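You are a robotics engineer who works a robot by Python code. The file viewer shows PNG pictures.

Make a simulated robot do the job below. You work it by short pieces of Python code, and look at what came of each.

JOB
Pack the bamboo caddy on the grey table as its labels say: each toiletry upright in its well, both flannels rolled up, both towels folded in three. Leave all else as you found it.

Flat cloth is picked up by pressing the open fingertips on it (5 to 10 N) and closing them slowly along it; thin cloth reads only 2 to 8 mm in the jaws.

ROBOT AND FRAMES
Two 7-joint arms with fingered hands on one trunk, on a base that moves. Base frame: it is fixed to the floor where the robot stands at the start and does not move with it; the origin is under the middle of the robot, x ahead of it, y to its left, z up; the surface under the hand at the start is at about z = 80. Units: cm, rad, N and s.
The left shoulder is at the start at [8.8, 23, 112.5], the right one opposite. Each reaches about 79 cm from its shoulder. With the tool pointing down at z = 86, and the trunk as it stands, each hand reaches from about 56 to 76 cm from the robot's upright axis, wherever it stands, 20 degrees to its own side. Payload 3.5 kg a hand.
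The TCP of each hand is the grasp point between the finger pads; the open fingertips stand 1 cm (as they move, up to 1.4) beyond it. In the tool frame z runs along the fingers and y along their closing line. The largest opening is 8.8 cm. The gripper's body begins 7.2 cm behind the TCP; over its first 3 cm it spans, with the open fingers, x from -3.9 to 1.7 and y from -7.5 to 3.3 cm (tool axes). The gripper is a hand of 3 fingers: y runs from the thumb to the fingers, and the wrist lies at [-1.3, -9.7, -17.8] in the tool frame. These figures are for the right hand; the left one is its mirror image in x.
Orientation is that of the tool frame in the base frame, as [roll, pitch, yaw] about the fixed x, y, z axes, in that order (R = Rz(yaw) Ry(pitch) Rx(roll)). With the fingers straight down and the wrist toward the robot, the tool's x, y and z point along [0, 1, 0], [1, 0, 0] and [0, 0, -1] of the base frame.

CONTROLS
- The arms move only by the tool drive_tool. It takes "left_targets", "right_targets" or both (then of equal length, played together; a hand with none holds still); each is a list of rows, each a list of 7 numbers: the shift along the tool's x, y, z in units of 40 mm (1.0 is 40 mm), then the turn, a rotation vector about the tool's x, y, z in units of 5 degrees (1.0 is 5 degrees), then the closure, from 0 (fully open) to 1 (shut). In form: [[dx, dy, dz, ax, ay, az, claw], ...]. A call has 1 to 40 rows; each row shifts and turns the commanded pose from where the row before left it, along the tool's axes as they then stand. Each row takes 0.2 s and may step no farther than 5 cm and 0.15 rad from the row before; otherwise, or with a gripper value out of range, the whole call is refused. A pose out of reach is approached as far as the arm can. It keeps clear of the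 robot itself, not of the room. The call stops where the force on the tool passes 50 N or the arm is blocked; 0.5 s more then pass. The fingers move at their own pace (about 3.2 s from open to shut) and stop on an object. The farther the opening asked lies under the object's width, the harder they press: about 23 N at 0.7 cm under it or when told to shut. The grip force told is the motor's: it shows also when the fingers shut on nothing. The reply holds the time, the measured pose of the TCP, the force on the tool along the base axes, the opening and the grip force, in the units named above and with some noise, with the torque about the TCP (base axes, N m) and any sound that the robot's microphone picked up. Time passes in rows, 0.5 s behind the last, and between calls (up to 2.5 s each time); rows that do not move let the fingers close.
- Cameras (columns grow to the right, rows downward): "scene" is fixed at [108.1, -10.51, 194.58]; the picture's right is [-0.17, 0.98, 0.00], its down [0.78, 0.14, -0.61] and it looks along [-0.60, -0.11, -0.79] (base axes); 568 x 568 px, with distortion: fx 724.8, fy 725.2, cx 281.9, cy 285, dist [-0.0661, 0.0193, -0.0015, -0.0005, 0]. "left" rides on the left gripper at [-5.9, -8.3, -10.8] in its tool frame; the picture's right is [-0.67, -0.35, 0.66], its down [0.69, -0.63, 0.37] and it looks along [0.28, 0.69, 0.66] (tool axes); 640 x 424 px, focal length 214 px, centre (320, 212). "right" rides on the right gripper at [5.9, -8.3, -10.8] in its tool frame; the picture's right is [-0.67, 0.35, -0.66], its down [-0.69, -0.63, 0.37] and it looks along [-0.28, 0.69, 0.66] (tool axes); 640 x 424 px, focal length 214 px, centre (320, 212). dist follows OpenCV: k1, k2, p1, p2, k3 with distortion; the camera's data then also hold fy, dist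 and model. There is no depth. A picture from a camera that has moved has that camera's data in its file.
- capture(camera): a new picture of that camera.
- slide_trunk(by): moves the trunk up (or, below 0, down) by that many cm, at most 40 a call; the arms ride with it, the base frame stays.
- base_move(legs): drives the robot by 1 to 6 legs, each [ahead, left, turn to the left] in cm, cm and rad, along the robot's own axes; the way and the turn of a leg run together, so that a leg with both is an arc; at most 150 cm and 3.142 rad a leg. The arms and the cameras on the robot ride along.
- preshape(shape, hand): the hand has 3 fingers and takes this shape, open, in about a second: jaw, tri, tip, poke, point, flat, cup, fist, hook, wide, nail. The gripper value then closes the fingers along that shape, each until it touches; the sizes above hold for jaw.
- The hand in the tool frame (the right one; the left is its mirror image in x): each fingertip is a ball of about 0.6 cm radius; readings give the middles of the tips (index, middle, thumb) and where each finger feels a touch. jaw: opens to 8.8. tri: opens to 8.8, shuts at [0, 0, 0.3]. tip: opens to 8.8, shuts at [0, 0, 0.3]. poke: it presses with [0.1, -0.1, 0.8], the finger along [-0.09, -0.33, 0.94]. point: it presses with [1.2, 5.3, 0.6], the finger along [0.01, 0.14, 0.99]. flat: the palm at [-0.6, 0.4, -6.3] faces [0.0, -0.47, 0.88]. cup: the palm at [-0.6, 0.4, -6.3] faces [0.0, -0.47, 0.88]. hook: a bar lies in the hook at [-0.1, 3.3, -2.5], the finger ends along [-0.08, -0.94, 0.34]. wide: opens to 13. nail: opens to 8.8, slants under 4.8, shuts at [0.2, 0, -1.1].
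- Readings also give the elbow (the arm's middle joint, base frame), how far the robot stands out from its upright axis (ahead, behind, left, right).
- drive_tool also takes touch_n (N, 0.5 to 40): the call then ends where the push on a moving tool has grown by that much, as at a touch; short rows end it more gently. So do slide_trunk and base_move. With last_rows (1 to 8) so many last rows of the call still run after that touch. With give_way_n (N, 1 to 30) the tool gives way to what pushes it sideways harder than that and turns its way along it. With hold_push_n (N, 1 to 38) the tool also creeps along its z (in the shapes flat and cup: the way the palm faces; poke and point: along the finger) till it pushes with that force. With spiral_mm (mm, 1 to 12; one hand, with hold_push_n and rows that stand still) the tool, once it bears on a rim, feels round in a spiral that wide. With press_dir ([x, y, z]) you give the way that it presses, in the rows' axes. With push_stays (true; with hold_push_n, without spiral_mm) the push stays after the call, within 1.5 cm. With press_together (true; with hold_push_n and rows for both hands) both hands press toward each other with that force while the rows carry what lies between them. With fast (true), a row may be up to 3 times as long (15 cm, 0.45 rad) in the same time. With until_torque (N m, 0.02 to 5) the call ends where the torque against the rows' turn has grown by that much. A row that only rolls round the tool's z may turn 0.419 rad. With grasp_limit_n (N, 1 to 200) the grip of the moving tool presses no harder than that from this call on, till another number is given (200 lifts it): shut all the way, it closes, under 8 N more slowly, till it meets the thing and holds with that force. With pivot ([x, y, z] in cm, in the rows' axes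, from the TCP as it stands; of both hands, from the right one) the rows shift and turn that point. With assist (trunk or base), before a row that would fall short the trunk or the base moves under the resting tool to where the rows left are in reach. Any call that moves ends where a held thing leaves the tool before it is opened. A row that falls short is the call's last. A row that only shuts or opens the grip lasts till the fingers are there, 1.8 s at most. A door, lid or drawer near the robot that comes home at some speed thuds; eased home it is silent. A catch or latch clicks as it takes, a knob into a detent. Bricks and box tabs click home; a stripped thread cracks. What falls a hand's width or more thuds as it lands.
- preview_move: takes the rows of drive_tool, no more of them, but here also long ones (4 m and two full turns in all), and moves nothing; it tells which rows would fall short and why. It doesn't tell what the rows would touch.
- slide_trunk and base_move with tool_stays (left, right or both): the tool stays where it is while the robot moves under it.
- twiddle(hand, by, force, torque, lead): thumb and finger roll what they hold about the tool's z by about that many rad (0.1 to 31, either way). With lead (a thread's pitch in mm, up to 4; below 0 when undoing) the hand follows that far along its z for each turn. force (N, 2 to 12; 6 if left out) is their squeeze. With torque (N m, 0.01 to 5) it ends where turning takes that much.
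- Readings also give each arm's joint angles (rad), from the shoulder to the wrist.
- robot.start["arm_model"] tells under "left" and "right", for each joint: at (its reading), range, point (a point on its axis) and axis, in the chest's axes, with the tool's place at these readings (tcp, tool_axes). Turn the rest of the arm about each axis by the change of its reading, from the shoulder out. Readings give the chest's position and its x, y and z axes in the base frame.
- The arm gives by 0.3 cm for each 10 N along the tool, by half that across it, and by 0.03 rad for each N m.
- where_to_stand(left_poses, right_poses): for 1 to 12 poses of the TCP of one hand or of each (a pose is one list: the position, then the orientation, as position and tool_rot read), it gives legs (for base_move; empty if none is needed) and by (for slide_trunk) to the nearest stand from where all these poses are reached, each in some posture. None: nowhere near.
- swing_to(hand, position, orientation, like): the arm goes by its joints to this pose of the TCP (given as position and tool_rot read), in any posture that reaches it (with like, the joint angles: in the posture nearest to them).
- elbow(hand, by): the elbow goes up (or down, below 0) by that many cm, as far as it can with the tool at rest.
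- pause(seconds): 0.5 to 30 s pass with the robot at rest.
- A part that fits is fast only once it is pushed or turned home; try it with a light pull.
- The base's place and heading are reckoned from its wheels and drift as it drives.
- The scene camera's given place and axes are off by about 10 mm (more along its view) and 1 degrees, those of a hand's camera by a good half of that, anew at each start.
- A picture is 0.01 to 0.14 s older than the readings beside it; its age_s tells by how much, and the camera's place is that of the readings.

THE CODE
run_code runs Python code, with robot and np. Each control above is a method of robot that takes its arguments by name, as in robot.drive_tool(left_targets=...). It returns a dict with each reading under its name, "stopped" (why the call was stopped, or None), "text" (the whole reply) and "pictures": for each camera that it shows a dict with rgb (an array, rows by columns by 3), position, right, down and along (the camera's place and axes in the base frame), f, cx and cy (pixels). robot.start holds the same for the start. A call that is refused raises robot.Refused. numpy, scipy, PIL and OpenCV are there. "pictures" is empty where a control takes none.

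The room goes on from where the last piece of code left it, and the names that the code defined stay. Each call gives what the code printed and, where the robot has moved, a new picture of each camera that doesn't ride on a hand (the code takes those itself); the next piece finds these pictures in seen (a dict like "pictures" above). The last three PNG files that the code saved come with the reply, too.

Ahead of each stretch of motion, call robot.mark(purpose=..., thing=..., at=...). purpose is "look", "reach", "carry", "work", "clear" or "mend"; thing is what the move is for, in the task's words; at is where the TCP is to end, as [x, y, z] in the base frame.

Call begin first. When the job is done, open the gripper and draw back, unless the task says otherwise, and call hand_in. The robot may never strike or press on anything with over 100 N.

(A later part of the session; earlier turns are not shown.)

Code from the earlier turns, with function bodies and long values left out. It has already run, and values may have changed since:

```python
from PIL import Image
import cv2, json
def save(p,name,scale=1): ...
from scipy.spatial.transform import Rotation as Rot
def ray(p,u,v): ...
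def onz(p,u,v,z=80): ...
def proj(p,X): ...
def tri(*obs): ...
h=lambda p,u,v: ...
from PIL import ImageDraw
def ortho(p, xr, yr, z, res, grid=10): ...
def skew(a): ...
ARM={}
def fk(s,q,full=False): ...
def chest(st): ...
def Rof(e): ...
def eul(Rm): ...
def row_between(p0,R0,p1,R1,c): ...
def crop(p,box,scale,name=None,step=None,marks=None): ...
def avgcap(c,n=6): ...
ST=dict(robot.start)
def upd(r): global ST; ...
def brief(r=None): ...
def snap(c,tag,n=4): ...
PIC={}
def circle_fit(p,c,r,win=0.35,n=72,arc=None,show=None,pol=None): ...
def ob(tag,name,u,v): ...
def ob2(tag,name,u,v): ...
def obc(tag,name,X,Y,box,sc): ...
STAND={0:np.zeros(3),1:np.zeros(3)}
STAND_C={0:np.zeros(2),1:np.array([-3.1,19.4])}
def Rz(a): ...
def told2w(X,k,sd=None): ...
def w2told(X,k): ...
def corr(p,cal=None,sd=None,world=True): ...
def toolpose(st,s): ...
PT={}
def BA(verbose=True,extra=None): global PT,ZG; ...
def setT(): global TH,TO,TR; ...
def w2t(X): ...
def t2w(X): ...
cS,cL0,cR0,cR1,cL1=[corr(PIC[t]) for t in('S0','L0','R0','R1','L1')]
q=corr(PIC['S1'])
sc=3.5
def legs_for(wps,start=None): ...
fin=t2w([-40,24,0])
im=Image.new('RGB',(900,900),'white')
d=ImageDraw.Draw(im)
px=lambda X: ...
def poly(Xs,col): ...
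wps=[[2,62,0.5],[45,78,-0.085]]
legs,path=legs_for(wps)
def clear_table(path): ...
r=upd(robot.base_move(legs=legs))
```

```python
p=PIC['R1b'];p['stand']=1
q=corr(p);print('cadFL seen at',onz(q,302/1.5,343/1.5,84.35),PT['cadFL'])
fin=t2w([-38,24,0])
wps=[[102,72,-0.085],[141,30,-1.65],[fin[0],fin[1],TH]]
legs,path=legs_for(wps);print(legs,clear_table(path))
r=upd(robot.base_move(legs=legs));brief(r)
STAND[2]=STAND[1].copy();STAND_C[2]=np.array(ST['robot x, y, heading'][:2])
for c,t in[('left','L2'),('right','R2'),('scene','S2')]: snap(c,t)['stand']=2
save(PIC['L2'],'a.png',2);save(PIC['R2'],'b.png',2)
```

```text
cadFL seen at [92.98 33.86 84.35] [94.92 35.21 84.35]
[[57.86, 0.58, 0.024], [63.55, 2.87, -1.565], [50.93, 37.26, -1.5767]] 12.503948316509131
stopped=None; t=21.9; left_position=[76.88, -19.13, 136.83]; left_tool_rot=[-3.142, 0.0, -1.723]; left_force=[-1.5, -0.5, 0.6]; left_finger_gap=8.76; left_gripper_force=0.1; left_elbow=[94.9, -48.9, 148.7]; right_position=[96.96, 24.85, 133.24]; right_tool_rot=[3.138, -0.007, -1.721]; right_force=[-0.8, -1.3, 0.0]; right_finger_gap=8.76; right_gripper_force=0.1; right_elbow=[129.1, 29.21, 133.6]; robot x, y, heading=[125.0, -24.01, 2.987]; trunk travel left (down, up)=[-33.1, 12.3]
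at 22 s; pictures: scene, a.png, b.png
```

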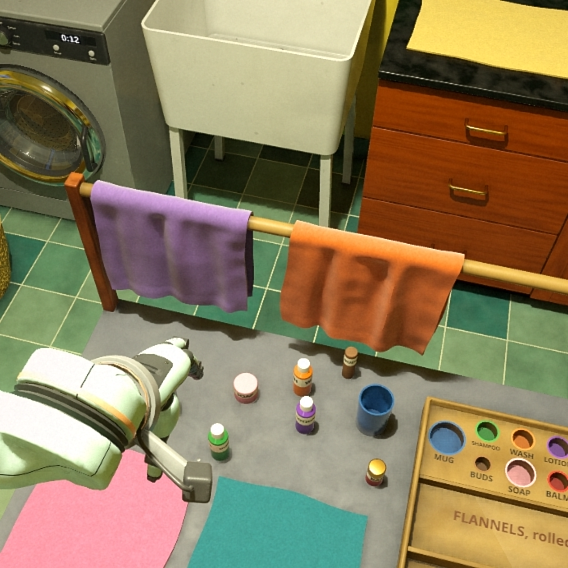

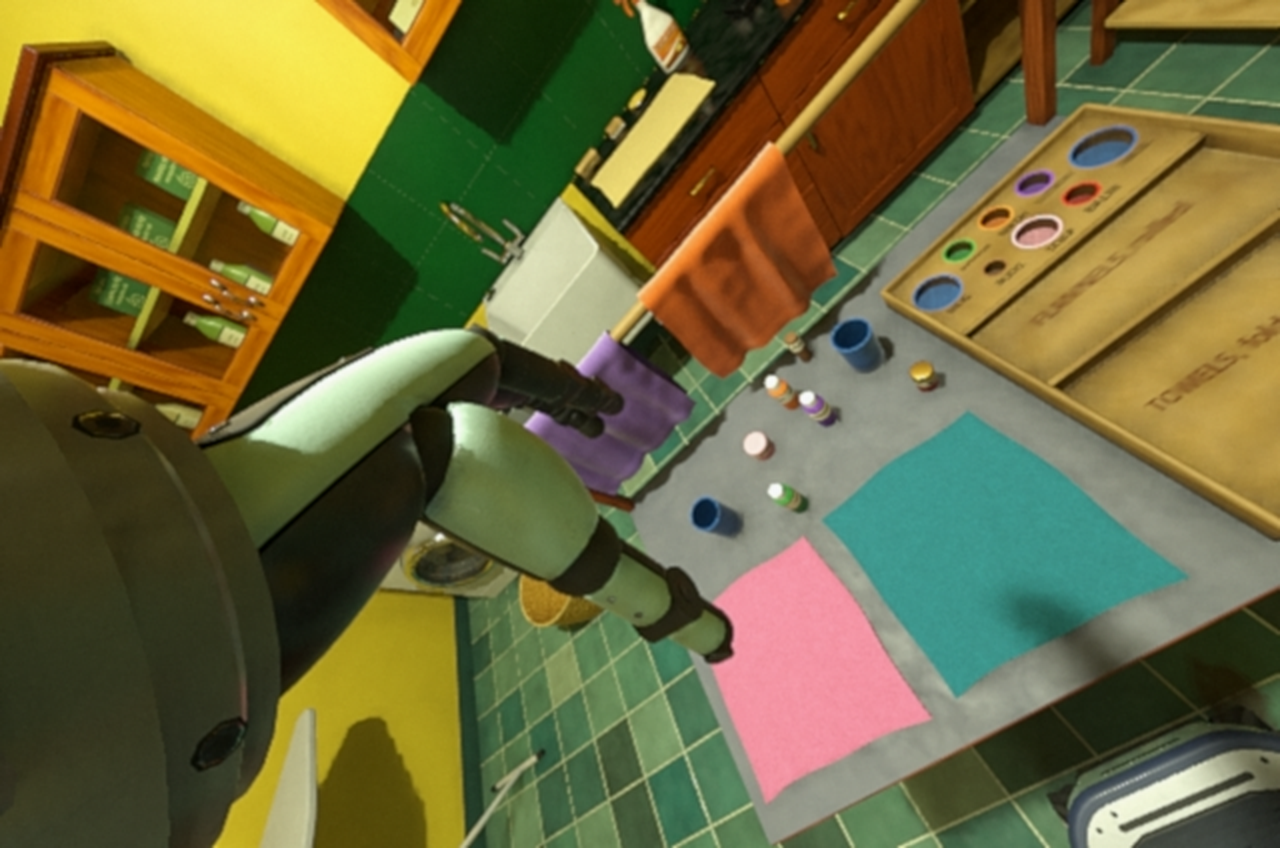

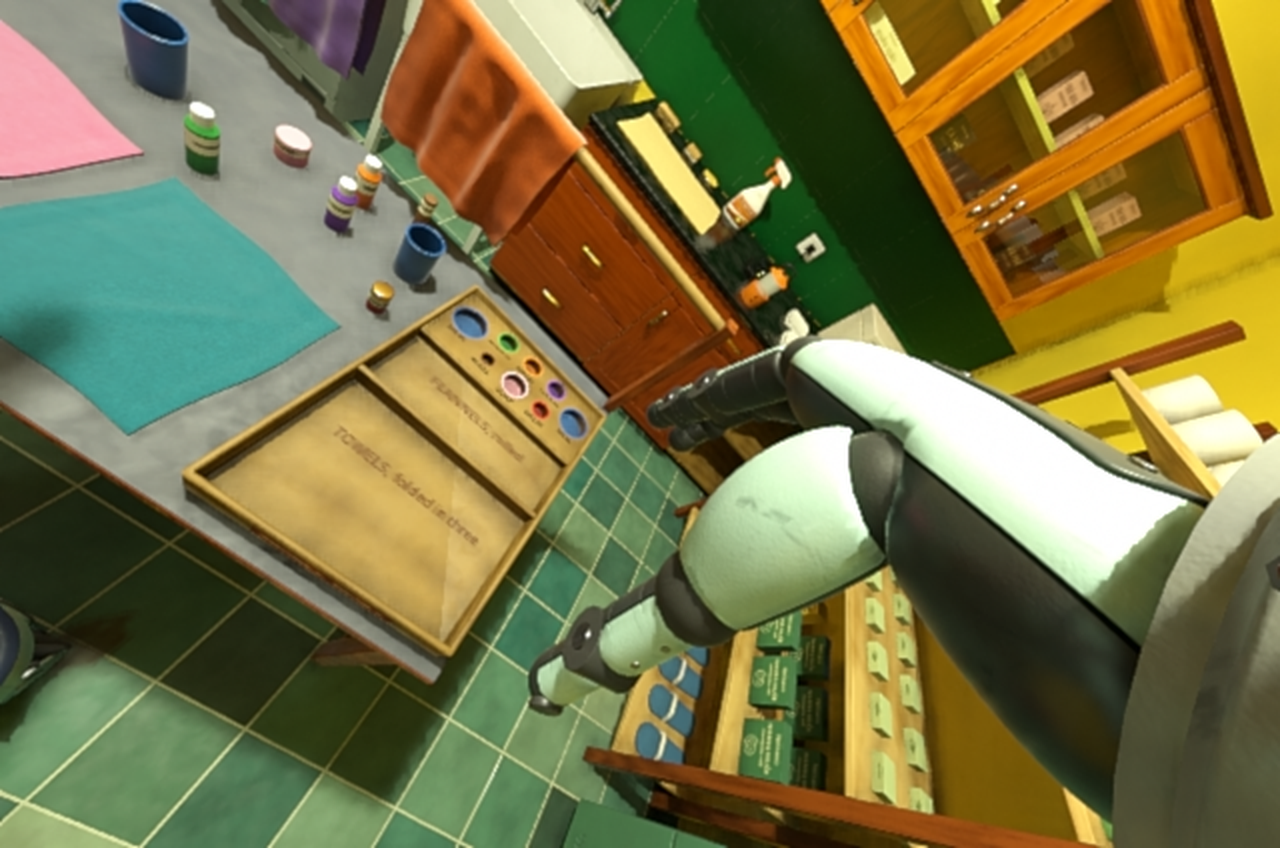

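```python
for n_,u,v in[('wMUG1',938,293),('wSHAM',959,251),('wWASH',996,218),('wLOT',1036,182),('wBUDS',994,268),('wMUG2',1103,147),('wSOAP',1037,232),('wBALM',1082,193),('cadNR',881,293),('cadNL',1085,103),
  ('balm',921,369),('mug1',852,332),('mug2',707,513),('soap',755,442),('shampoo',774,490),('lotion',806,397),('wash',771,381),('buds',792,339),('tealNL',967,411),('tealNR',823,519),('tealFL',1188,577),('tealFR',957,697),('pinkNL',804,536),('pinkFL',932,719),('pinkFR',767,803)]: ob2('L2',n_,u,v)
for n_,u,v in[('wMUG1',469,323),('wSHAM',508,343),('wWASH',532,366),('wLOT',555,390),('wBUDS',488,358),('wMUG2',572,424),('wSOAP',515,385),('wBALM',540,410),('cadNR',477,286),('cadFR',183,472),('cadFL',452,654),
  ('balm',383,290),('mug1',425,239),('mug2',154,22),('soap',293,138),('shampoo',200,108),('lotion',348,183),('wash',373,160),('buds',429,200),('tealNL',341,326),('tealNR',176,179),('tealFL',129,434),('pinkNL',143,153),('postL',733,326)]: ob2('R2',n_,u,v)
BA();setT()
for n in PT:print(n,w2t(PT[n]))
print('robot in table frame',w2t(told2w([*ST['robot x, y, heading'][:2],0],2)),ST['robot x, y, heading'][2]+STAND[2][2]-TH)
```

```text
scene [ 1.02 -0.07  1.28] [-0.75  0.45 -0.24] sd [0.46 0.55 0.27] [0.32 0.24 0.15]
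left [ 0.06 -0.06 -0.18] [-0.9   0.52  0.28] sd [0.11 0.09 0.16] [0.18 0.16 0.14]
right [-0.05 -0.27  0.91] [-0.02  0.89 -0.16] sd [0.1  0.11 0.18] [0.19 0.15 0.14]
{0: [0.0, 0.0, 0.0], 1: [-0.473, -0.42, -0.005], 2: [4.074, -0.649, 0.077]}
{'flan': np.float64(80.56), 'deck': np.float64(82.91), 'rim': np.float64(84.45), 'bott': np.float64(89.13), 'mug': np.float64(88.33), 'post': np.float64(113.96)}
L0 rms 0.79 [('cadNR', 3.3)]
L1 rms 0.40 []
L2 rms 0.56 []
R0 rms 0.45 []
R1 rms 0.50 []
R2 rms 0.59 []
S0 rms 0.48 []
mug2 [35.55 43.75 88.33]
soap [42.22 30.9  83.81]
wash [45.6  21.71 89.13]
lotion [38.71 19.48 89.13]
shampoo [30.42 31.97 89.13]
buds [50.7  14.37 87.41]
mug1 [42.43  8.59 88.32]
balm [32.41  6.26 85.  ]
pinkNL [25.82 34.52 80.56]
tealNR [26.22 30.78 80.56]
wMUG1 [41.28 -4.12 82.91]
wSHAM [ 44.16 -10.62  82.92]
wWASH [ 44.24 -16.61  82.91]
wLOT [ 44.21 -22.6   82.91]
wBUDS [ 38.1  -10.42  82.92]
wSOAP [ 38.16 -16.63  82.91]
wBALM [ 38.1  -22.79  82.91]
cadNR [47.33  0.25 84.44]
wMUG2 [ 41.31 -29.08  82.91]
cadNL [ 47.38 -33.17  84.45]
cadFR [ 0.    0.   84.46]
tealNL [25.77  6.17 80.56]
tealFL [ 0.83  6.87 80.56]
pinkNR [25.99 59.22 80.56]
postR [ 53.86  61.07 113.96]
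pinkFL [ 0.69 35.2  80.56]
pinkFR [ 1.07 59.9  80.57]
tealFR [ 1.31 31.4  80.55]
cadFL [ -0.03 -33.56  84.46]
postL [ 53.84 -33.74 113.95]
robot in table frame [-39.04  23.39   0.  ] 0.004947267049158377
at 22 s; pictures: none, as the robot has not moved
```

```python
cS,cL2,cR2,cR1,cL0,cR0=[corr(PIC[t]) for t in('S0','L2','R2','R1','L0','R0')]
def T3(*o): X,e=tri(*o);return w2t(X),e
print('orange bottom right',T3(h(cS,845,709),h(cL2,837,273),h(cR2,496,243)))
print('orange bottom left',T3(h(cS,563,639),h(cL2,694,357),h(cR2,383,117)))
print('orange top right',T3((cS,463,255),h(cL2,771,143),h(cR2,586,141)))
print('orange top left',T3(h(cS,594,442),h(cL2,639,298)))
print('purple bottom right',T3(h(cS,494,621),h(cL2,686,418),h(cR2,347,78)))
print('purple top right',T3(h(cS,503,423),h(cL2,605,335)))
print('caddy divider',T3(h(cL2,1056,385),h(cR2,363,370),h(cS,818,1098)),T3(h(cR2,528,518),h(cR1,495,441)))
print('deck front',T3(h(cL2,968,333),h(cR2,420,331),h(cS,838,957)))
for n,r0,rs in[('mug1',2.95,0),('mug2',2.95,0),('soap',2.15,0),('balm',1.45,0),('buds',1.15,0),('wash',1.05,0),('lotion',1.05,0),('shampoo',1.05,0)]:
    for t in['S0','L0']:
        o=circle_fit(corr(PIC[t]),PT[n],r0,0.3)
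        if o: print(n,t,w2t(o[0]),'r %.2f res %.3f n %d'%o[1:])
for n,r0 in[('wMUG1',3.1),('wMUG2',3.1),('wSHAM',1.85),('wWASH',1.85),('wLOT',1.85),('wBUDS',1.35),('wSOAP',2.4),('wBALM',1.6)]:
    for t in['S0','R1']:
        o=circle_fit(corr(PIC[t]),PT[n],r0,0.25);o2=circle_fit(corr(PIC[t]),PT[n],r0+.35,0.25)
        if o and o2: print(n,t,w2t(o[0]),'r %.2f res %.3f n %d'%o[1:],'| outer',w2t(o2[0]),'r %.2f res %.3f n %d'%o2[1:])
```

```text
orange bottom right (array([51.76,  2.67, 90.18]), [0.14, 0.23, 0.29])
orange bottom left (array([52.9 , 27.01, 93.02]), [1.99, 4.05, 2.22])
orange top right (array([ 54.35,   1.  , 113.58]), [0.07, 0.13, 0.08])
orange top left (array([ 56.17,  26.13, 111.81]), [0.18, 0.18])
purple bottom right (array([53.91, 35.36, 88.65]), [1.49, 2.09, 0.95])
purple top right (array([ 55.74,  33.37, 112.34]), [0.38, 0.38])
caddy divider (array([21.09, -1.01, 83.63]), [0.22, 0.18, 0.17]) (array([ 20.99, -32.7 ,  82.63]), [0.39, 0.39])
deck front (array([32.68, -0.91, 83.58]), [0.32, 0.25, 0.25])
mug1 S0 [42.35  8.59 88.32] r 2.57 res 0.009 n 72
mug1 L0 [42.15  8.38 88.32] r 2.72 res 0.048 n 72
mug2 S0 [35.38 43.77 88.33] r 2.70 res 0.031 n 72
soap S0 [42.19 30.94 83.81] r 2.05 res 0.009 n 72
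soap L0 [42.1  31.04 83.81] r 2.09 res 0.009 n 62
balm S0 [32.31  6.29 85.  ] r 1.27 res 0.017 n 72
balm L0 [32.4  6.3 85. ] r 1.30 res 0.018 n 72
buds S0 [50.83 14.42 87.41] r 1.06 res 0.010 n 72
buds L0 [50.63 14.46 87.41] r 1.08 res 0.018 n 72
wash S0 [45.49 21.62 89.13] r 1.05 res 0.017 n 72
wash L0 [45.57 21.62 89.13] r 1.06 res 0.009 n 72
lotion S0 [38.62 19.48 89.13] r 1.05 res 0.009 n 72
lotion L0 [38.69 19.46 89.13] r 1.07 res 0.009 n 72
shampoo S0 [30.32 31.93 89.13] r 1.04 res 0.017 n 72
shampoo L0 [30.36 31.91 89.13] r 1.08 res 0.018 n 72
wMUG1 S0 [41.09 -4.17 82.91] r 2.93 res 0.038 n 72 | outer [41.3  -4.18 82.91] r 3.12 res 0.014 n 72
wMUG1 R1 [41.21 -4.13 82.91] r 2.80 res 0.014 n 72 | outer [41.36 -4.11 82.91] r 2.90 res 0.040 n 72
wMUG2 R1 [ 41.49 -29.13  82.91] r 2.92 res 0.031 n 72 | outer [ 41.46 -29.15  82.91] r 2.95 res 0.024 n 72
wSHAM S0 [ 44.17 -10.63  82.92] r 1.70 res 0.011 n 72 | outer [ 44.39 -10.57  82.92] r 1.87 res 0.057 n 72
wSHAM R1 [ 44.13 -10.61  82.92] r 1.70 res 0.016 n 72 | outer [ 44.13 -10.62  82.92] r 1.70 res 0.017 n 72
wWASH S0 [ 44.17 -16.61  82.91] r 1.71 res 0.009 n 72 | outer [ 44.17 -16.61  82.91] r 1.71 res 0.011 n 72
wWASH R1 [ 44.17 -16.61  82.91] r 1.69 res 0.014 n 72 | outer [ 44.14 -16.6   82.91] r 2.07 res 0.015 n 72
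wLOT S0 [ 44.16 -22.57  82.91] r 1.70 res 0.008 n 54 | outer [ 44.03 -23.05  82.91] r 2.17 res 0.033 n 44
wLOT R1 [ 44.18 -22.59  82.91] r 1.68 res 0.021 n 72 | outer [ 44.12 -22.65  82.91] r 2.20 res 0.038 n 72
wBUDS S0 [ 38.1  -10.45  82.92] r 1.22 res 0.008 n 72 | outer [ 38.1  -10.45  82.92] r 1.22 res 0.010 n 72
wBUDS R1 [ 38.04 -10.44  82.92] r 1.18 res 0.014 n 72 | outer [ 38.04 -10.44  82.92] r 1.18 res 0.011 n 72
wSOAP S0 [ 37.94 -16.53  82.91] r 2.35 res 0.036 n 72 | outer [ 38.12 -16.62  82.91] r 2.53 res 0.011 n 72
wSOAP R1 [ 38.3  -16.55  82.91] r 2.36 res 0.052 n 72 | outer [ 38.05 -16.63  82.91] r 2.59 res 0.015 n 72
wBALM S0 [ 38.11 -22.8   82.91] r 1.49 res 0.011 n 56 | outer [ 37.93 -22.86  82.91] r 1.65 res 0.033 n 52
wBALM R1 [ 38.13 -22.78  82.91] r 1.52 res 0.015 n 72 | outer [ 38.13 -22.78  82.91] r 1.52 res 0.015 n 72
at 22 s; pictures: none, as the robot has not moved
```

```python
def ik(s,p,Rt,q0,iters=80,qpref=None):
    a=ARM[s];q=np.array(q0,float);lo,hi=a['rng'][:,0]+.03,a['rng'][:,1]-.03
    for i in range(iters):
        pp,RR,pts,axs=fk(s,q,True)
        e=np.r_[(p-pp)/20,Rot.from_matrix(Rt@RR.T).as_rotvec()]
        if np.linalg.norm(e)<1e-4:break
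        J=np.vstack([np.cross(axs,pp-pts).T/20,axs.T])
        act=np.ones(7)
        for k in range(3):
            Ja=J*act;dq=Ja.T@np.linalg.solve(Ja@Ja.T+(1e-3+0.02*min(1,e@e))*np.eye(6),e)
            bad=((q<=lo+1e-6)&(dq<0))|((q>=hi-1e-6)&(dq>0))
            if not bad.any():break
            act[bad]=0
        m=np.abs(dq).max()
        if m>0.4:dq*=0.4/m
        q=np.clip(q+dq,lo,hi)
    return q,np.linalg.norm(p-pp),np.linalg.norm(e[3:])
def chest_local(slide):
    # chest in the robot's own frame, from the two heights read so far
    f=slide/15;return np.array([2.99-4.72*f,-0.1,110.16+15.46*f]),Rot.from_euler('y',0.2-0.156*f).as_matrix()
def Rtool(yaw=0,pitch=0,roll=0):
    """fingers down, wrist toward the robot; yaw about z (deg), pitch: fingers swing forward (about the table's left axis), roll: fingers swing left"""
    return Rot.from_euler('x',roll,degrees=True).as_matrix()@Rot.from_euler('y',-pitch,degrees=True).as_matrix()@Rz(np.radians(yaw))@np.array([[0,1,0],[1,0,0],[0,0,-1.]])
def sw_dist(s,p,Rt,stand,slide):
    cp,cR=chest_local(slide);sg=1 if s=='left' else -1
    w=np.array(p)+Rt@[1.27*sg,-9.69,-17.78]-[stand[0],stand[1],0]
    return np.linalg.norm(w-(cp+cR@[4.2,23.6*sg,1]))
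items={'buds':'wBUDS','soap':'wSOAP','balm':'wBALM','wash':'wWASH','lotion':'wLOT','shampoo':'wSHAM','mug1':'wMUG2','mug2':'wMUG1'}
for slide in(0,-5,-10):
  for l0 in(20,24,28):
    out=[]
    for n,w in items.items():
        for nm,z in((n,PT[n][2]-1.2),(w,PT[n][2]+3.5)):
            X=w2t(PT[nm]);X[2]=z;yaw=np.degrees(np.arctan2(X[1]-(l0-23),X[0]+25.3-9))
            out.append('%s %.0f'%(nm,sw_dist('right',X,Rtool(yaw),(-25.3,l0),slide)))
    print(slide,l0,' '.join(out))
```

```text
0 20 buds 62 wBUDS 47 soap 61 wSOAP 48 balm 43 wBALM 50 wash 59 wWASH 54 lotion 52 wLOT 55 shampoo 51 wSHAM 53 mug1 52 wMUG2 55 mug2 62 wMUG1 50
0 24 buds 61 wBUDS 47 soap 59 wSOAP 49 balm 42 wBALM 51 wash 58 wWASH 55 lotion 50 wLOT 57 shampoo 48 wSHAM 53 mug1 52 wMUG2 56 mug2 60 wMUG1 50
0 28 buds 60 wBUDS 48 soap 57 wSOAP 50 balm 42 wBALM 53 wash 56 wWASH 56 lotion 49 wLOT 58 shampoo 46 wSHAM 54 mug1 51 wMUG2 58 mug2 57 wMUG1 50
-5 20 buds 60 wBUDS 45 soap 59 wSOAP 46 balm 40 wBALM 48 wash 57 wWASH 53 lotion 50 wLOT 54 shampoo 49 wSHAM 52 mug1 50 wMUG2 54 mug2 61 wMUG1 48
-5 24 buds 59 wBUDS 46 soap 57 wSOAP 47 balm 40 wBALM 50 wash 56 wWASH 54 lotion 49 wLOT 55 shampoo 47 wSHAM 52 mug1 50 wMUG2 55 mug2 58 wMUG1 48
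-5 28 buds 58 wBUDS 47 soap 55 wSOAP 49 balm 39 wBALM 51 wash 55 wWASH 55 lotion 47 wLOT 57 shampoo 45 wSHAM 53 mug1 49 wMUG2 57 mug2 56 wMUG1 49
-10 20 buds 58 wBUDS 45 soap 57 wSOAP 45 balm 39 wBALM 47 wash 56 wWASH 52 lotion 49 wLOT 53 shampoo 48 wSHAM 51 mug1 49 wMUG2 53 mug2 60 wMUG1 48
-10 24 buds 58 wBUDS 45 soap 55 wSOAP 46 balm 38 wBALM 49 wash 55 wWASH 53 lotion 48 wLOT 55 shampoo 46 wSHAM 51 mug1 48 wMUG2 55 mug2 57 wMUG1 48
-10 28 buds 57 wBUDS 46 soap 53 wSOAP 48 balm 38 wBALM 50 wash 54 wWASH 54 lotion 46 wLOT 56 shampoo 44 wSHAM 52 mug1 48 wMUG2 57 mug2 55 wMUG1 48
at 22 s; pictures: none, as the robot has not moved
```

```python
from scipy.spatial.transform import Slerp
CUR=2
def t2told(X): return w2told(t2w(X),CUR)
def told2t(X): return w2t(told2w(X,CUR))
def Rt2told(Rm): return Rz(TH-STAND[CUR][2])@Rm
def Rtold2t(Rm): return Rz(TH-STAND[CUR][2]).T@Rm
def tp(s,st=None):
    p,Rm=toolpose(st or ST,s);return told2t(p),Rtold2t(Rm)
def robot_t(): 
    x,y,t=ST['robot x, y, heading'];return np.r_[told2t([x,y,0])[:2],(t+STAND[CUR][2]-TH+np.pi)%(2*np.pi)-np.pi]
CL={'left':0.,'right':0.}
def gap2c(g): return float(np.clip(1-g/8.8,0,1))
def K(p=None,R=None,g=None,v=20,T=None,c=None): return dict(p=p,R=R,c=c if g is None else gap2c(g),v=v,T=T)
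def dense(s,keys,start=None,Ts=None):
    p,Rm=start or tp(s);c=CL[s];out=[(np.array(p,float),Rm,c)];T=[]
    for i,k in enumerate(keys):
        p1=p if k['p'] is None else np.array(k['p'],float);R1=Rm if k['R'] is None else k['R'];c1=c if k['c'] is None else k['c']
        ang=np.linalg.norm(Rot.from_matrix(Rm.T@R1).as_rotvec())
        T.append(max(np.linalg.norm(p1-p)/k['v'],ang/0.65,k['T'] or 0,0.02));out.append((p1,R1,c1));p,Rm,c=p1,R1,c1
    return out,np.array(T)
def sample(nodes,T,n,smooth):
    tk=np.r_[0,np.cumsum(T)];tot=tk[-1];Pk=np.array([a[0] for a in nodes]);sl=Slerp(tk,Rot.from_matrix(np.array([a[1] for a in nodes])))
    res=[]
    for j in range(1,n+1):
        t=(tot+smooth)*j/n;ts=np.clip(t-np.linspace(0,smooth,9),0,tot)
        p=np.stack([np.interp(ts,tk,Pk[:,k]) for k in range(3)],1).mean(0);Rm=sl(ts).mean().as_matrix()
        i=min(np.searchsorted(tk,min(t,tot)-1e-9),len(nodes)-1);res.append((p,Rm,nodes[max(i,1)][2]))
    return res
def plan(left=None,right=None,smooth=0.3,sync=True):
    D={s:dense(s,k) for s,k in(('left',left),('right',right)) if k}
    if len(D)==2:
        if sync and len(left)==len(right): T=np.maximum(D['left'][1],D['right'][1]);D={s:(D[s][0],T) for s in D}
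        else:
            tot=max(D[s][1].sum() for s in D);D={s:(D[s][0],D[s][1]*tot/D[s][1].sum()) for s in D}
    tot=max(D[s][1].sum() for s in D);n=max(1,int(np.ceil((tot+smooth)/0.2-1e-6)))
    return {s:[D[s][0][0]]+sample(*D[s],n,smooth) for s in D}
def rows_of(path): return [row_between(a[0],a[1],b[0],b[1],b[2]) for a,b in zip(path[:-1],path[1:])]
def pv(paths):
    kw={s+'_targets':rows_of(p)[:40] for s,p in paths.items()};return robot.preview_move(**kw)
def status():
    for s in('left','right'):
        p,Rm=tp(s);print(' ',s,p,'z',Rm[:,2],'y',Rm[:,1],'F',Rtold2t(np.array(ST[s+'_force'])),'gap',ST[s+'_finger_gap'],'grip',ST[s+'_gripper_force'],'elbow',told2t(ST[s+'_elbow']))
    print('  t',ST['t'],'stopped',ST['stopped'],'robot',robot_t(),'trunk',ST['trunk travel left (down, up)'],{k:v for k,v in LAST.items() if any(w in k for w in('touch','sound','heard','mean','note'))})
def run(paths,hold=0,quiet=False,**kw):
    global LAST
    rw={s:rows_of(p) for s,p in paths.items()}
    for s in rw: rw[s]+=[[0,0,0,0,0,0,rw[s][-1][6]]]*hold
    n=len(next(iter(rw.values())))
    for i in range(0,n,40):
        LAST=upd(robot.drive_tool(**{s+'_targets':r[i:i+40] for s,r in rw.items()},**kw))
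        for s in rw: CL[s]=rw[s][min(i+39,n-1)][6]
        if LAST['stopped']:break
    if not quiet: status()
    return LAST
def go(left=None,right=None,smooth=0.3,hold=0,quiet=False,check=True,**kw):
    paths=plan(left,right,smooth)
    if check:
        t=pv(paths)['text']
        if 'fall short' in t and 'no row' not in t: print(t);raise RuntimeError('would fall short')
    return run(paths,hold,quiet,**kw)
def mark(purpose,thing,at): robot.mark(purpose=purpose,thing=thing,at=[round(float(v),1) for v in t2told(at)])
mark('reach','shampoo bottle',[30.4,32,95])
LAST=upd(robot.slide_trunk(by=-23));print(LAST['text']);status()
print(robot.capture(camera='scene').keys())
print(pv(plan(right=[K([15,0,105])]))['text'])
```

```text
t: 25.3
left_position: [76.95, -19.28, 113.96]
left_tool_rot: [3.14, 0.002, -1.721]
left_force: [0.5, 0.7, 0.2]
left_wrist_torque: [-0.1, 0.06, 0.12]
left_finger_gap: 8.76
left_gripper_force: 0.1
left_shape: jaw
left_fingertips: [[-0.53, 4.88, 0.19], [0.91, 4.99, 0.3], [0.1, -4.95, 0.13]]
left_joint angles: [2.763, 0.953, -1.545, 1.71, 2.421, -1.873, 1.927]
left_elbow: [90.2, -50.2, 126.1]
right_position: [96.97, 24.7, 110.37]
right_tool_rot: [3.136, -0.007, -1.721]
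right_force: [-0.8, -0.6, -0.7]
right_wrist_torque: [0.16, -0.04, 0.08]
right_finger_gap: 8.76
right_gripper_force: 0.1
right_shape: jaw
right_fingertips: [[0.51, 4.91, 0.2], [-0.79, 5.0, 0.31], [0.03, -4.93, 0.13]]
right_joint angles: [-0.333, 1.625, 1.676, 1.932, 2.717, -2.395, 1.339]
right_elbow: [123.1, 30.7, 105.3]
trunk travel left (down, up): [-10.1, 35.3]
robot x, y, heading: [125.02, -24.01, 2.987]
stands out: [54.0, 26.0, 37.0, 60.0]
chest position: [117.83, -22.76, 100.99]
chest axes: [[-0.9352, 0.1419, -0.3245], [-0.1505, -0.9886, 0.0014], [-0.3206, 0.0501, 0.9459]]
  left [  9.15  26.35 113.96] z [ 0. -0. -1.] y [1.   0.01 0.  ] F [-0.38 -0.77  0.2 ] gap 8.76 grip 0.1 elbow [ -8.85  54.78 126.1 ]
  right [ -3.63 -20.25 110.37] z [ 0.01  0.01 -1.  ] y [1.   0.01 0.01] F [ 0.69  0.72 -0.7 ] gap 8.76 grip 0.1 elbow [-28.48 -30.32 105.3 ]
  t 25.3 stopped None robot [-39.06  23.39   0.  ] trunk [-10.1, 35.3] {}
dict_keys(['stopped', 'text', 'taken', 'pictures'])
every row is in reach
right fingertips at the last pose, as now bent (base frame): [[70.4, 7.9, 104.8], [70.5, 9.3, 104.7], [80.3, 6.9, 104.8]]
at 25 s; pictures: scene
```

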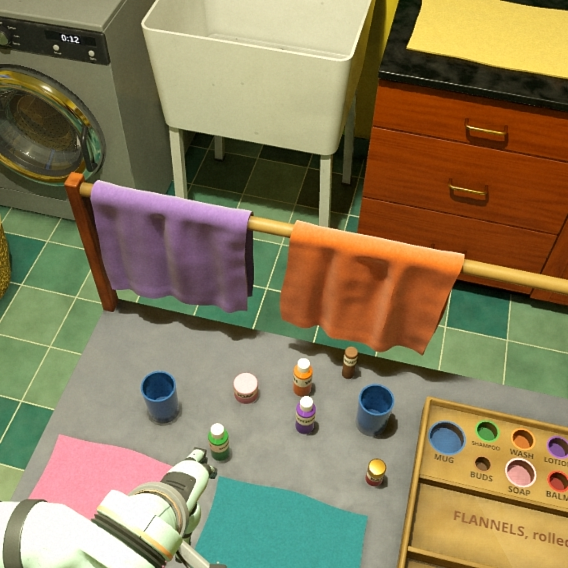

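```python
for c,t in[('left','L3'),('right','R3')]: snap(c,t)['stand']=2
save(PIC['L3'],'a.png',2);save(PIC['R3'],'b.png',2)
```

```text
at 25 s; pictures: a.png, b.png
```

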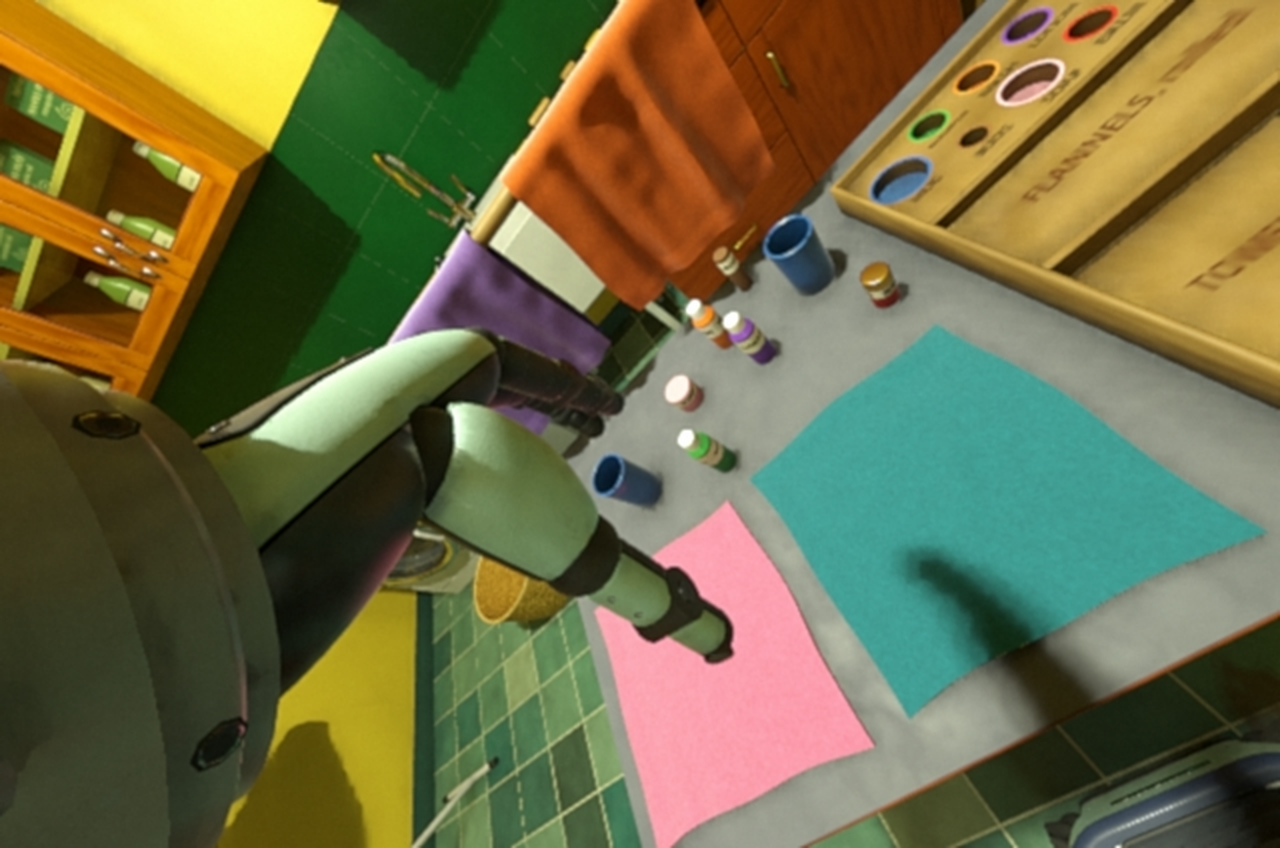

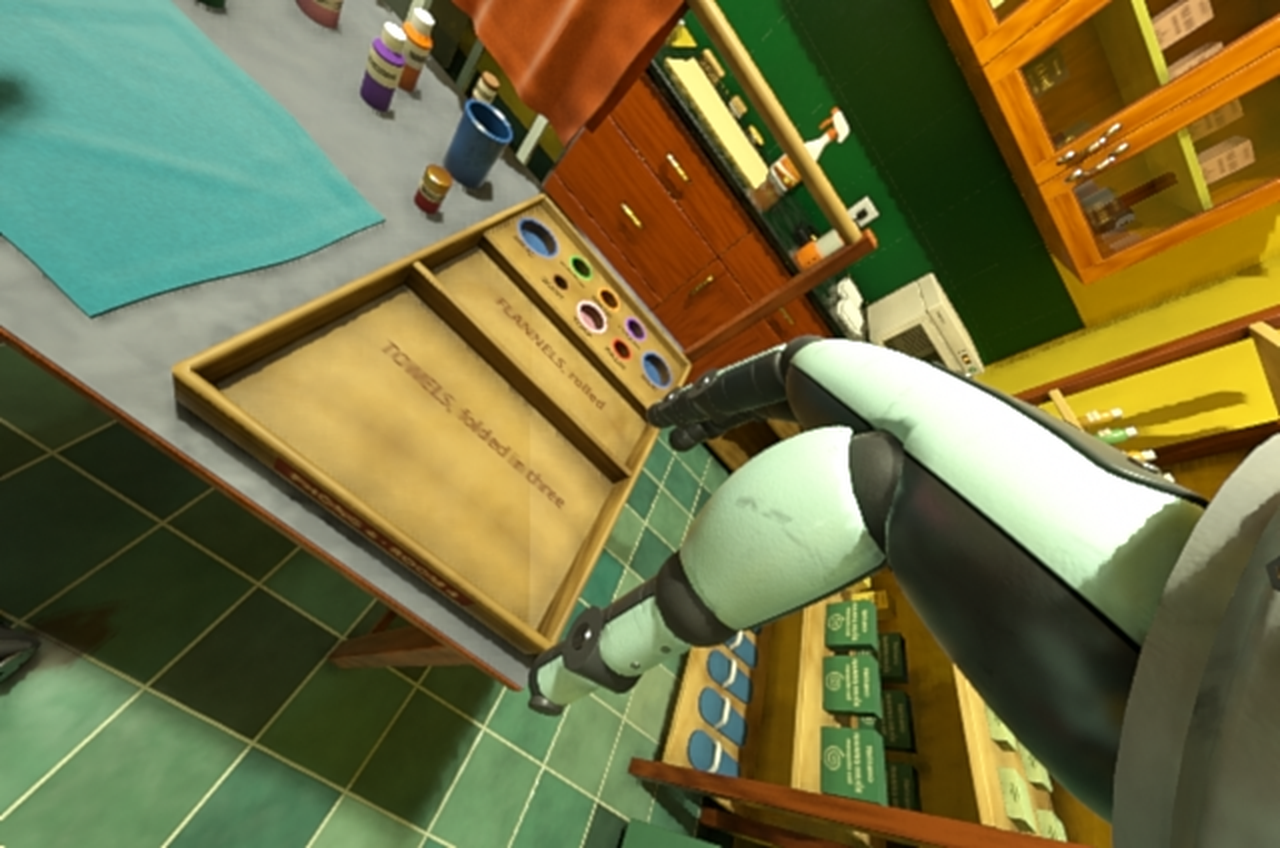

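```python
def rect_plane(p,o,e1,e2,w,hh,res):
    u=np.arange(0,w,res);v=np.arange(0,hh,res);U,V=np.meshgrid(u,v)
    Pw=t2w(np.array(o)+U.reshape(-1,1)*np.array(e1)+V.reshape(-1,1)*np.array(e2))
    uv=proj(p,Pw);uv[((Pw-p['position'])@p['along'])<=0]=-10;m=uv.reshape(U.shape+(2,)).astype(np.float32)
    return Image.fromarray(cv2.remap(np.asarray(p['rgb']).astype(np.uint8),m[...,0],m[...,1],cv2.INTER_CUBIC))
rect_plane(corr(PIC['R3']),[0,2,86],[0,-1,0],[0,0,-1],38,7,0.04).save('a.png')
def drive_to(a,l,hd=0,**kw):
    global CUR,LAST
    X=t2told([a,l,0]);legs,_=legs_for([[X[0],X[1],hd+TH-STAND[CUR][2]]]);print(legs)
    LAST=upd(robot.base_move(legs=legs,**kw))
    k=max(STAND)+1;c=np.array(ST['robot x, y, heading'][:2]);w=told2w(np.r_[c,0],CUR)
    STAND[k]=np.r_[w[:2]-c,STAND[CUR][2]];STAND_C[k]=c;CUR=k;status()
drive_to(-25.6,26)
```

```text
[[13.47, 2.58, -0.0049]]
  left [ 22.7   28.63 113.83] z [-0. -0. -1.] y [ 1.  0. -0.] F [-0.41 -0.57  1.4 ] gap 8.76 grip 0.1 elbow [  4.94  57.2  126.1 ]
  right [  9.48 -17.87 110.25] z [ 0.    0.01 -1.  ] y [ 1. -0.  0.] F [ 0.53  0.49 -0.2 ] gap 8.76 grip 0.0 elbow [-15.52 -27.73 105.2 ]
  t 27.2 stopped None robot [-25.35  26.26   0.  ] trunk [-10.1, 35.4] {}
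at 27 s; pictures: scene, a.png
```

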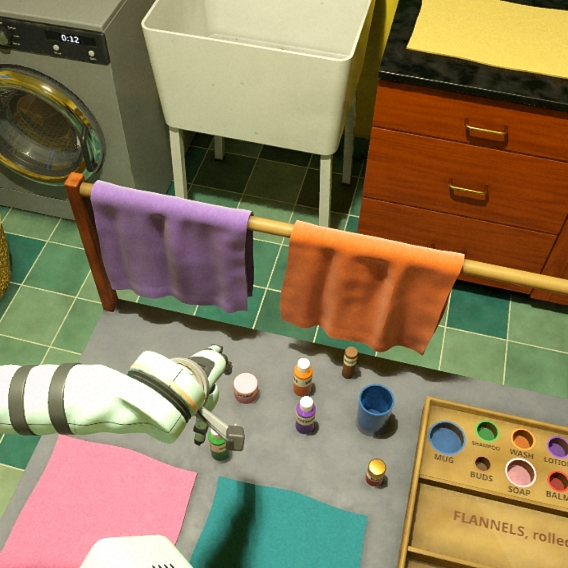

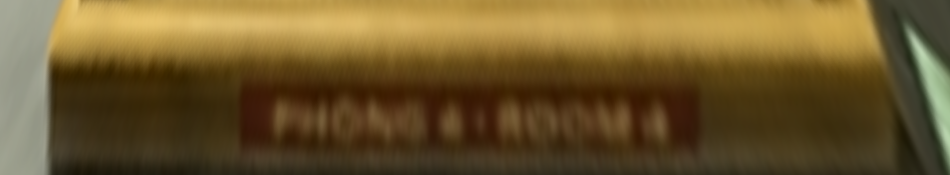

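```python
def shot(c,tag,n=4):
    p=snap(c,tag,n);p['stand']=CUR;return p
shot('left','L4');shot('right','R4');shot('scene','S4')
def yaw_for(X,s='right',k=1.0):
    r=robot_t();return k*np.degrees(np.arctan2(X[1]-(r[1]+(23.5 if s=='left' else -23.5)),X[0]-r[0]-12))
X=w2t(PT['shampoo']);print(X,yaw_for(X))
mark('reach','shampoo bottle',[X[0],X[1],94])
go(left=[K([19,50,110],Rtool(-12),v=22),K([16,62,106],Rtool(-25))],right=[K([26,18,103],Rtool(22),g=5.5,v=24),K([X[0],X[1],94],Rtool(32),v=18)],smooth=0.5)
shot('left','L5');shot('right','R5');shot('scene','S5')
save(PIC['L5'],'a.png',2);save(PIC['R5'],'b.png',2);print(ST['right_fingertips'],CL)
```

```text
[30.42 31.97 89.13] 33.7190733942347
right hand would fall short: row 10, 11, 12, 13, 14, 15, 16 (row 10: joint 2 at its end (1 is at the shoulder); short by 1.5 cm and 0.017 rad; another posture of the arm reaches the last pose; with assist the robot looks for a place from which the rows are in reach)
left fingertips at the last pose, as now bent (base frame): [[60.8, -50.3, 105.9], [59.9, -51.4, 105.8], [68.7, -56.3, 106.0]]
right fingertips at the last pose, as now bent (base frame): [[50.8, -23.9, 93.9], [50.2, -22.7, 93.8], [59.7, -19.6, 94.0]]
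Traceback (most recent call last):
  File "code21", line 9, in <module>
    go(left=[K([19,50,110],Rtool(-12),v=22),K([16,62,106],Rtool(-25))],right=[K([26,18,103],Rtool(22),g=5.5,v=24),K([X[0],X[1],94],Rtool(32),v=18)],smooth=0.5)
    ~~^^^^^^^^^^^^^^^^^^^^^^^^^^^^^^^^^^^^^^^^^^^^^^^^^^^^^^^^^^^^^^^^^^^^^^^^^^^^^^^^^^^^^^^^^^^^^^^^^^^^^^^^^^^^^^^^^^^^^^^^^^^^^^^^^^^^^^^^^^^^^^^^^^^^^^^^^
  File "code18", line 60, in go
    if 'fall short' in t and 'no row' not in t: print(t);raise RuntimeError('would fall short')
                                                         ^^^^^^^^^^^^^^^^^^^^^^^^^^^^^^^^^^^^^^
RuntimeError: would fall short
at 27 s; pictures: scene
```

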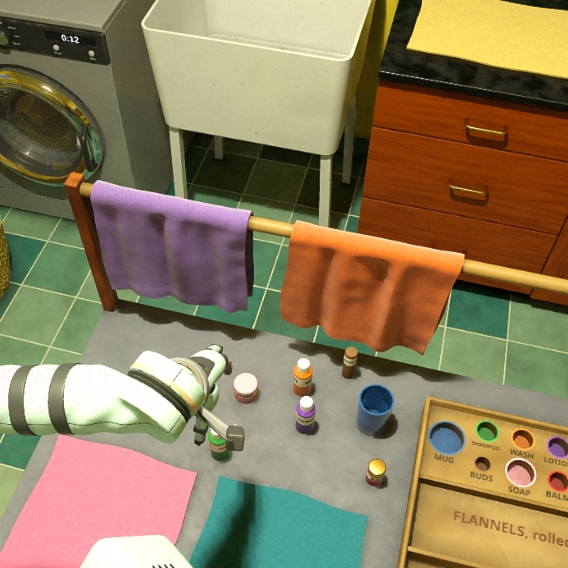

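```python
def t2chest(p,Rm,st=None):
    cp,cR=chest(st or ST);return cR.T@(t2told(p)-cp),cR.T@Rt2told(Rm)
def chest2t(X,st=None):
    cp,cR=chest(st or ST);return told2t(np.array(X)@cR.T+cp)
def margin(s,q): a=ARM[s]['rng'];return np.minimum(q-a[:,0],a[:,1]-q)
def sols(s,p,Rm,n=60,seed=0):
    rg=np.random.default_rng(seed);pc,Rc=t2chest(p,Rm);out=[]
    for i in range(n):
        q,e1,e2=ik(s,pc,Rc,rg.uniform(*ARM[s]['rng'].T))
        if e1<0.05 and e2<0.005: out.append(q)
    return out
def elb(s,q): return chest2t(fk(s,q,True)[2][3])
for nm,X,Rm in[('sham hover',[30.4,32,94],Rtool(32)),('wLOT',[44.2,-22.6,88],Rtool(-24)),('mug2',[35.5,43.7,87],Rtool(40))]:
    print(nm)
    for q in sorted(sols('right',X,Rm),key=lambda q:(q[5]>0,q[2]>0,q[0]))[::2]: print('  ',q,'m %.2f'%np.delete(margin('right',q),3).min(),'elbow',elb('right',q))
print(ST['right_joint angles'],ST['left_joint angles'])
```

```text
sham hover
   [ 1.44 -0.11 -0.13  1.67  1.39 -2.75  1.38] m 0.11 elbow [12.4  14.03 87.75]
   [ 1.46 -0.01 -0.22  1.68  1.46 -2.67  1.42] m 0.19 elbow [13.68 11.75 88.46]
   [ 1.8   0.58 -0.91  1.7   1.66 -1.84  1.43] m 0.98 elbow [ 17.86  -0.63 101.65]
   [ 2.39  0.74 -1.71  1.71  1.82 -1.05  1.31] m 0.58 elbow [ 13.53  -0.76 117.58]
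   [ 2.54  0.71 -1.92  1.7   1.89 -0.86  1.24] m 0.42 elbow [ 11.53   1.01 120.91]
   [ 1.43 -0.32  0.07  1.67  1.11 -2.78  1.15] m 0.08 elbow [ 9.22 19.   87.43]
   [ 1.43 -0.35  0.09  1.67  1.06 -2.77  1.11] m 0.05 elbow [ 8.83 19.56 87.5 ]
   [ 1.47  0.05 -0.28  1.68  2.48  2.61  2.43] m 0.25 elbow [14.38 10.41 89.05]
   [ 2.01  0.7  -1.2   1.7  -2.32  1.53 -2.64] m 0.37 elbow [ 16.98  -2.08 108.07]
   [ 2.53  0.71 -1.9   1.7  -1.72  0.88 -2.35] m 0.44 elbow [ 11.76   0.8  120.57]
   [ 2.82  0.53 -2.32  1.69 -1.14  0.47 -2.45] m 0.15 elbow [  6.64   6.74 125.9 ]
   [ 1.44 -0.36  0.11  1.67  1.77  2.76  1.83] m 0.04 elbow [ 8.62 19.85 87.55]
wLOT
   [ 1.21  1.   -0.09  1.13  1.19 -1.78  0.92] m 1.08 elbow [  8.93 -17.65  93.55]
   [ 1.22  1.08 -0.22  1.13  1.27 -1.71  0.95] m 1.15 elbow [  8.25 -18.76  94.94]
   [ 1.29  1.21 -0.51  1.14  1.42 -1.56  0.99] m 1.30 elbow [  7.16 -20.35  98.07]
   [ 2.08  1.38 -2.    1.15  1.9  -0.94  0.93] m 0.57 elbow [  6.52 -19.18 110.63]
   [ 2.3   1.28 -2.44  1.14  2.13 -0.75  0.82] m 0.13 elbow [  7.42 -16.79 113.82]
   [ 2.31  1.28 -2.45  1.14  2.13 -0.75  0.82] m 0.12 elbow [  7.44 -16.74 113.87]
   [-1.11  2.54  1.16  0.86  2.07 -0.96  0.78] m 0.03 elbow [  6.48 -16.31 108.82]
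   [ 1.23  0.77  0.28  1.13  0.89 -1.93  0.77] m 0.93 elbow [ 11.38 -13.14  90.59]
   [ 1.32  0.59  0.59  1.14  0.58 -1.96  0.58] m 0.90 elbow [13.64 -8.49 90.04]
   [ 1.72  0.3   1.38  1.15 -0.36 -1.63 -0.06] m 0.70 elbow [17.72  1.56 97.1 ]
   [ 2.24  0.45  2.29  1.14 -1.41 -0.93 -0.51] m 0.27 elbow [ 16.5    1.57 111.39]
   [ 1.38  1.29 -0.74  1.14 -2.46  1.45 -2.97] m 0.03 elbow [  6.63 -20.95 100.45]
   [ 2.1   1.38 -2.03  1.15 -1.72  0.93 -2.71] m 0.30 elbow [  6.57 -19.05 110.83]
   [-1.11  2.54  1.16  0.86 -1.59  0.96 -2.87] m 0.03 elbow [  6.48 -16.31 108.8 ]
   [1.23 0.77 0.29 1.13 2.78 1.93 2.66] m 0.08 elbow [ 11.42 -13.06  90.58]
   [1.39 0.5  0.76 1.14 2.26 1.94 2.33] m 0.60 elbow [14.83 -5.85 90.62]
   [1.44 0.45 0.86 1.14 2.17 1.91 2.27] m 0.69 elbow [15.48 -4.35 91.25]
   [1.85 0.29 1.6  1.15 1.68 1.48 2.07] m 0.69 elbow [ 18.04   2.84 100.37]
   [2.33 0.56 2.51 1.14 1.02 0.75 2.24] m 0.06 elbow [ 15.26  -0.55 114.18]
mug2
   [ 1.56 -0.31 -0.03  1.07  0.66 -1.87  0.62] m 0.09 elbow [10.17 20.   90.55]
   [ 1.56 -0.27 -0.11  1.07  0.74 -1.87  0.67] m 0.14 elbow [10.9  19.1  90.68]
   [ 1.57 -0.24 -0.15  1.07  0.77 -1.86  0.69] m 0.16 elbow [11.24 18.67 90.78]
   [ 1.71  0.07 -0.71  1.08  1.24 -1.64  0.92] m 0.48 elbow [15.71 12.76 95.39]
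   [ 1.92  0.24 -1.15  1.09  1.53 -1.34  0.98] m 0.64 elbow [ 17.08  10.48 101.76]
   [ 2.27  0.28 -1.78  1.09  1.95 -0.88  0.9 ] m 0.68 elbow [ 15.31  11.91 110.81]
   [ 2.36  0.25 -1.95  1.09  2.12 -0.75  0.82] m 0.61 elbow [ 14.16  13.18 112.83]
   [ 1.57 -0.23 -0.16  1.07  2.75  1.86  2.66] m 0.12 elbow [11.38 18.5  90.84]
   [ 1.99  0.27 -1.29  1.09 -2.22  1.24 -2.85] m 0.16 elbow [ 17.05  10.35 103.79]
   [ 2.33  0.26 -1.89  1.09 -1.5   0.79 -2.7 ] m 0.30 elbow [ 14.59  12.71 112.16]
   [ 1.56 -0.36  0.05  1.07  2.52  1.87  2.52] m 0.04 elbow [ 9.39 20.96 90.54]
   [ 1.56 -0.37  0.07  1.07  2.51  1.87  2.51] m 0.03 elbow [ 9.23 21.16 90.55]
[-0.332, 1.623, 1.672, 1.932, 2.716, -2.393, 1.337] [2.761, 0.951, -1.545, 1.712, 2.421, -1.871, 1.925]
at 27 s; pictures: none, as the robot has not moved
```

```python
def simjoint(s,q0,q1,n=11):
    for f in np.linspace(0,1,n):
        q=np.array(q0)*(1-f)+np.array(q1)*f;p,Rm,pts,_=fk(s,q,True);print('%.1f'%f,'tcp',chest2t(p),'wrist',chest2t(pts[5]),'elbow',chest2t(pts[3]))
X=np.array([30.4,32,97]);Rm=Rtool(32)
q1,e1,e2=ik('right',*t2chest(X,Rm),[1.8,0.58,-0.91,1.7,1.66,-1.84,1.43]);print(q1,e1)
simjoint('right',ST['right_joint angles'],q1)
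print(pv(plan(left=[K([19,50,110],Rtool(-12),v=22),K([16,62,106],Rtool(-25))],smooth=0.5))['text'])
```

```text
[ 1.86  0.59 -0.89  1.66  1.74 -1.87  1.43] 0.0005567697602989527
0.0 tcp [  9.18 -17.73 110.54] wrist [ -0.63 -19.1  128.25] elbow [-15.51 -27.73 105.25]
0.1 tcp [ 11.03 -20.06 107.44] wrist [  0.87 -23.16 124.73] elbow [-14.98 -28.16 101.3 ]
0.2 tcp [ 14.   -20.75 103.74] wrist [  3.79 -25.93 120.5 ] elbow [-13.   -28.04  97.29]
0.3 tcp [ 18.03 -19.28 100.07] wrist [  8.2  -26.67 116.21] elbow [ -9.66 -27.21  93.72]
0.4 tcp [ 22.7  -15.39  97.09] wrist [ 13.71 -24.82 112.65] elbow [ -5.21 -25.54  91.05]
0.5 tcp [27.28 -9.19 95.26] wrist [ 19.55 -20.18 110.47] elbow [ -0.06 -22.97  89.67]
0.6 tcp [30.92 -1.16 94.71] wrist [ 24.61 -12.96 109.97] elbow [  5.25 -19.53  89.8 ]
0.7 tcp [32.98  7.91 95.14] wrist [ 27.85  -3.77 110.93] elbow [ 10.16 -15.34  91.48]
0.8 tcp [33.26 17.04 96.  ] wrist [ 28.57   6.46 112.67] elbow [ 14.15 -10.56  94.58]
0.9 tcp [32.12 25.3  96.71] wrist [ 26.7   16.65 114.24] elbow [16.8  -5.44 98.78]
1.0 tcp [30.4 32.  97. ] wrist [ 22.86  25.78 114.78] elbow [ 17.84  -0.23 103.67]
every row is in reach
left fingertips at the last pose, as now bent (base frame): [[60.8, -50.3, 105.9], [59.9, -51.4, 105.8], [68.7, -56.3, 106.0]]
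at 27 s; pictures: scene
```

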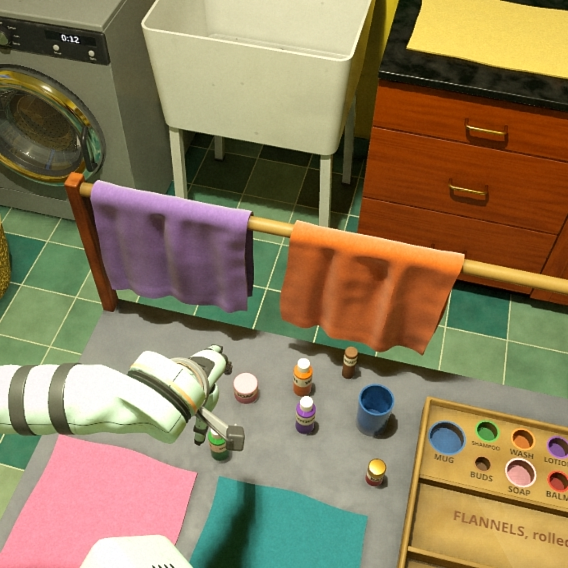

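```python
def swivel(s,q,dz):
    # same tool pose, elbow moved up by dz
    q=np.array(q,float);p,Rm=fk(s,q);z0=elb(s,q)[2]
    for i in range(300):
        pp,RR,pts,axs=fk(s,q,True);J=np.vstack([np.cross(axs,pp-pts).T/20,axs.T]);nv=np.linalg.svd(J)[2][-1]
        g=(elb(s,q+1e-3*nv)[2]-elb(s,q)[2])/1e-3;e=z0+dz-elb(s,q)[2]
        if abs(e)<0.1:break
        q=ik(s,p,Rm,q+nv*np.clip(e/g,-.05,.05))[0]
    return q
q0=np.array(ST['right_joint angles'])
for X in([30.4,32,100],[28,28,105],[26,20,108]):
  for seed in([1.9,0.6,-1.1,1.7,1.7,-1.6,1.4],[2.39,0.74,-1.71,1.71,1.82,-1.05,1.31]):
    q1,e1,e2=ik('right',*t2chest(X,Rtool(30)),seed)
    E=np.array([elb('right',q0*(1-f)+q1*f) for f in np.linspace(0,1,21)]);Tc=np.array([chest2t(fk('right',q0*(1-f)+q1*f)[0]) for f in np.linspace(0,1,21)])
    print(X,q1,'end elbow',E[-1],'lowest elbow',E[E[:,2].argmin()],'lowest tcp',Tc[Tc[:,2].argmin()])
for dz in(6,12):
    qa=swivel('right',q0,dz);print(dz,qa,elb('right',qa))
    q1,e1,e2=ik('right',*t2chest([30.4,32,100],Rtool(30)),[2.2,0.7,-1.4,1.7,1.8,-1.3,1.3])
    E=np.array([elb('right',qa*(1-f)+q1*f) for f in np.linspace(0,1,21)]);print(E[E[:,2].argmin()])
```

```text
[30.4, 32, 100] [ 2.06  0.67 -1.07  1.62  1.84 -1.72  1.43] end elbow [ 16.8   -0.86 109.6 ] lowest elbow [  1.41 -22.92  91.68] lowest tcp [29.62 -2.27 98.02]
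[30.4, 32, 100] [ 2.48  0.75 -1.68  1.62  2.   -1.16  1.25] end elbow [ 11.96  -0.52 120.08] lowest elbow [ -1.04 -24.86  94.3 ] lowest tcp [29.1  32.1  99.56]
[28, 28, 105] [ 2.13  0.81 -1.02  1.7   2.01 -1.81  1.46] end elbow [ 15.19  -4.31 112.53] lowest elbow [ -1.37 -24.9   93.81] lowest tcp [ 25.83  -5.99 101.33]
[28, 28, 105] [ 2.57  0.91 -1.65  1.71  2.14 -1.25  1.21] end elbow [  9.22  -4.47 122.31] lowest elbow [ -1.21 -25.28  96.28] lowest tcp [ 23.21  -4.57 103.64]
[26, 20, 108] [ 2.12  1.06 -0.95  1.84  2.18 -1.86  1.4 ] end elbow [ 11.96 -11.14 113.49] lowest elbow [ -2.63 -25.92  96.86] lowest tcp [ 21.52  -8.89 104.01]
[26, 20, 108] [ 2.62  1.17 -1.65  1.85  2.25 -1.33  1.12] end elbow [  5.44 -11.42 122.22] lowest elbow [ -4.41 -26.67  99.03] lowest tcp [ 21.17  -4.52 105.15]
6 [-1.12  1.51  2.19  1.95  2.57 -1.92  0.96] [-21.99 -25.93 110.3 ]
[ -3.74 -24.15  88.62]
12 [-1.12  1.51  2.19  1.95  2.57 -1.92  0.96] [-21.99 -25.93 110.3 ]
[ -3.74 -24.15  88.62]
at 27 s; pictures: none, as the robot has not moved
```

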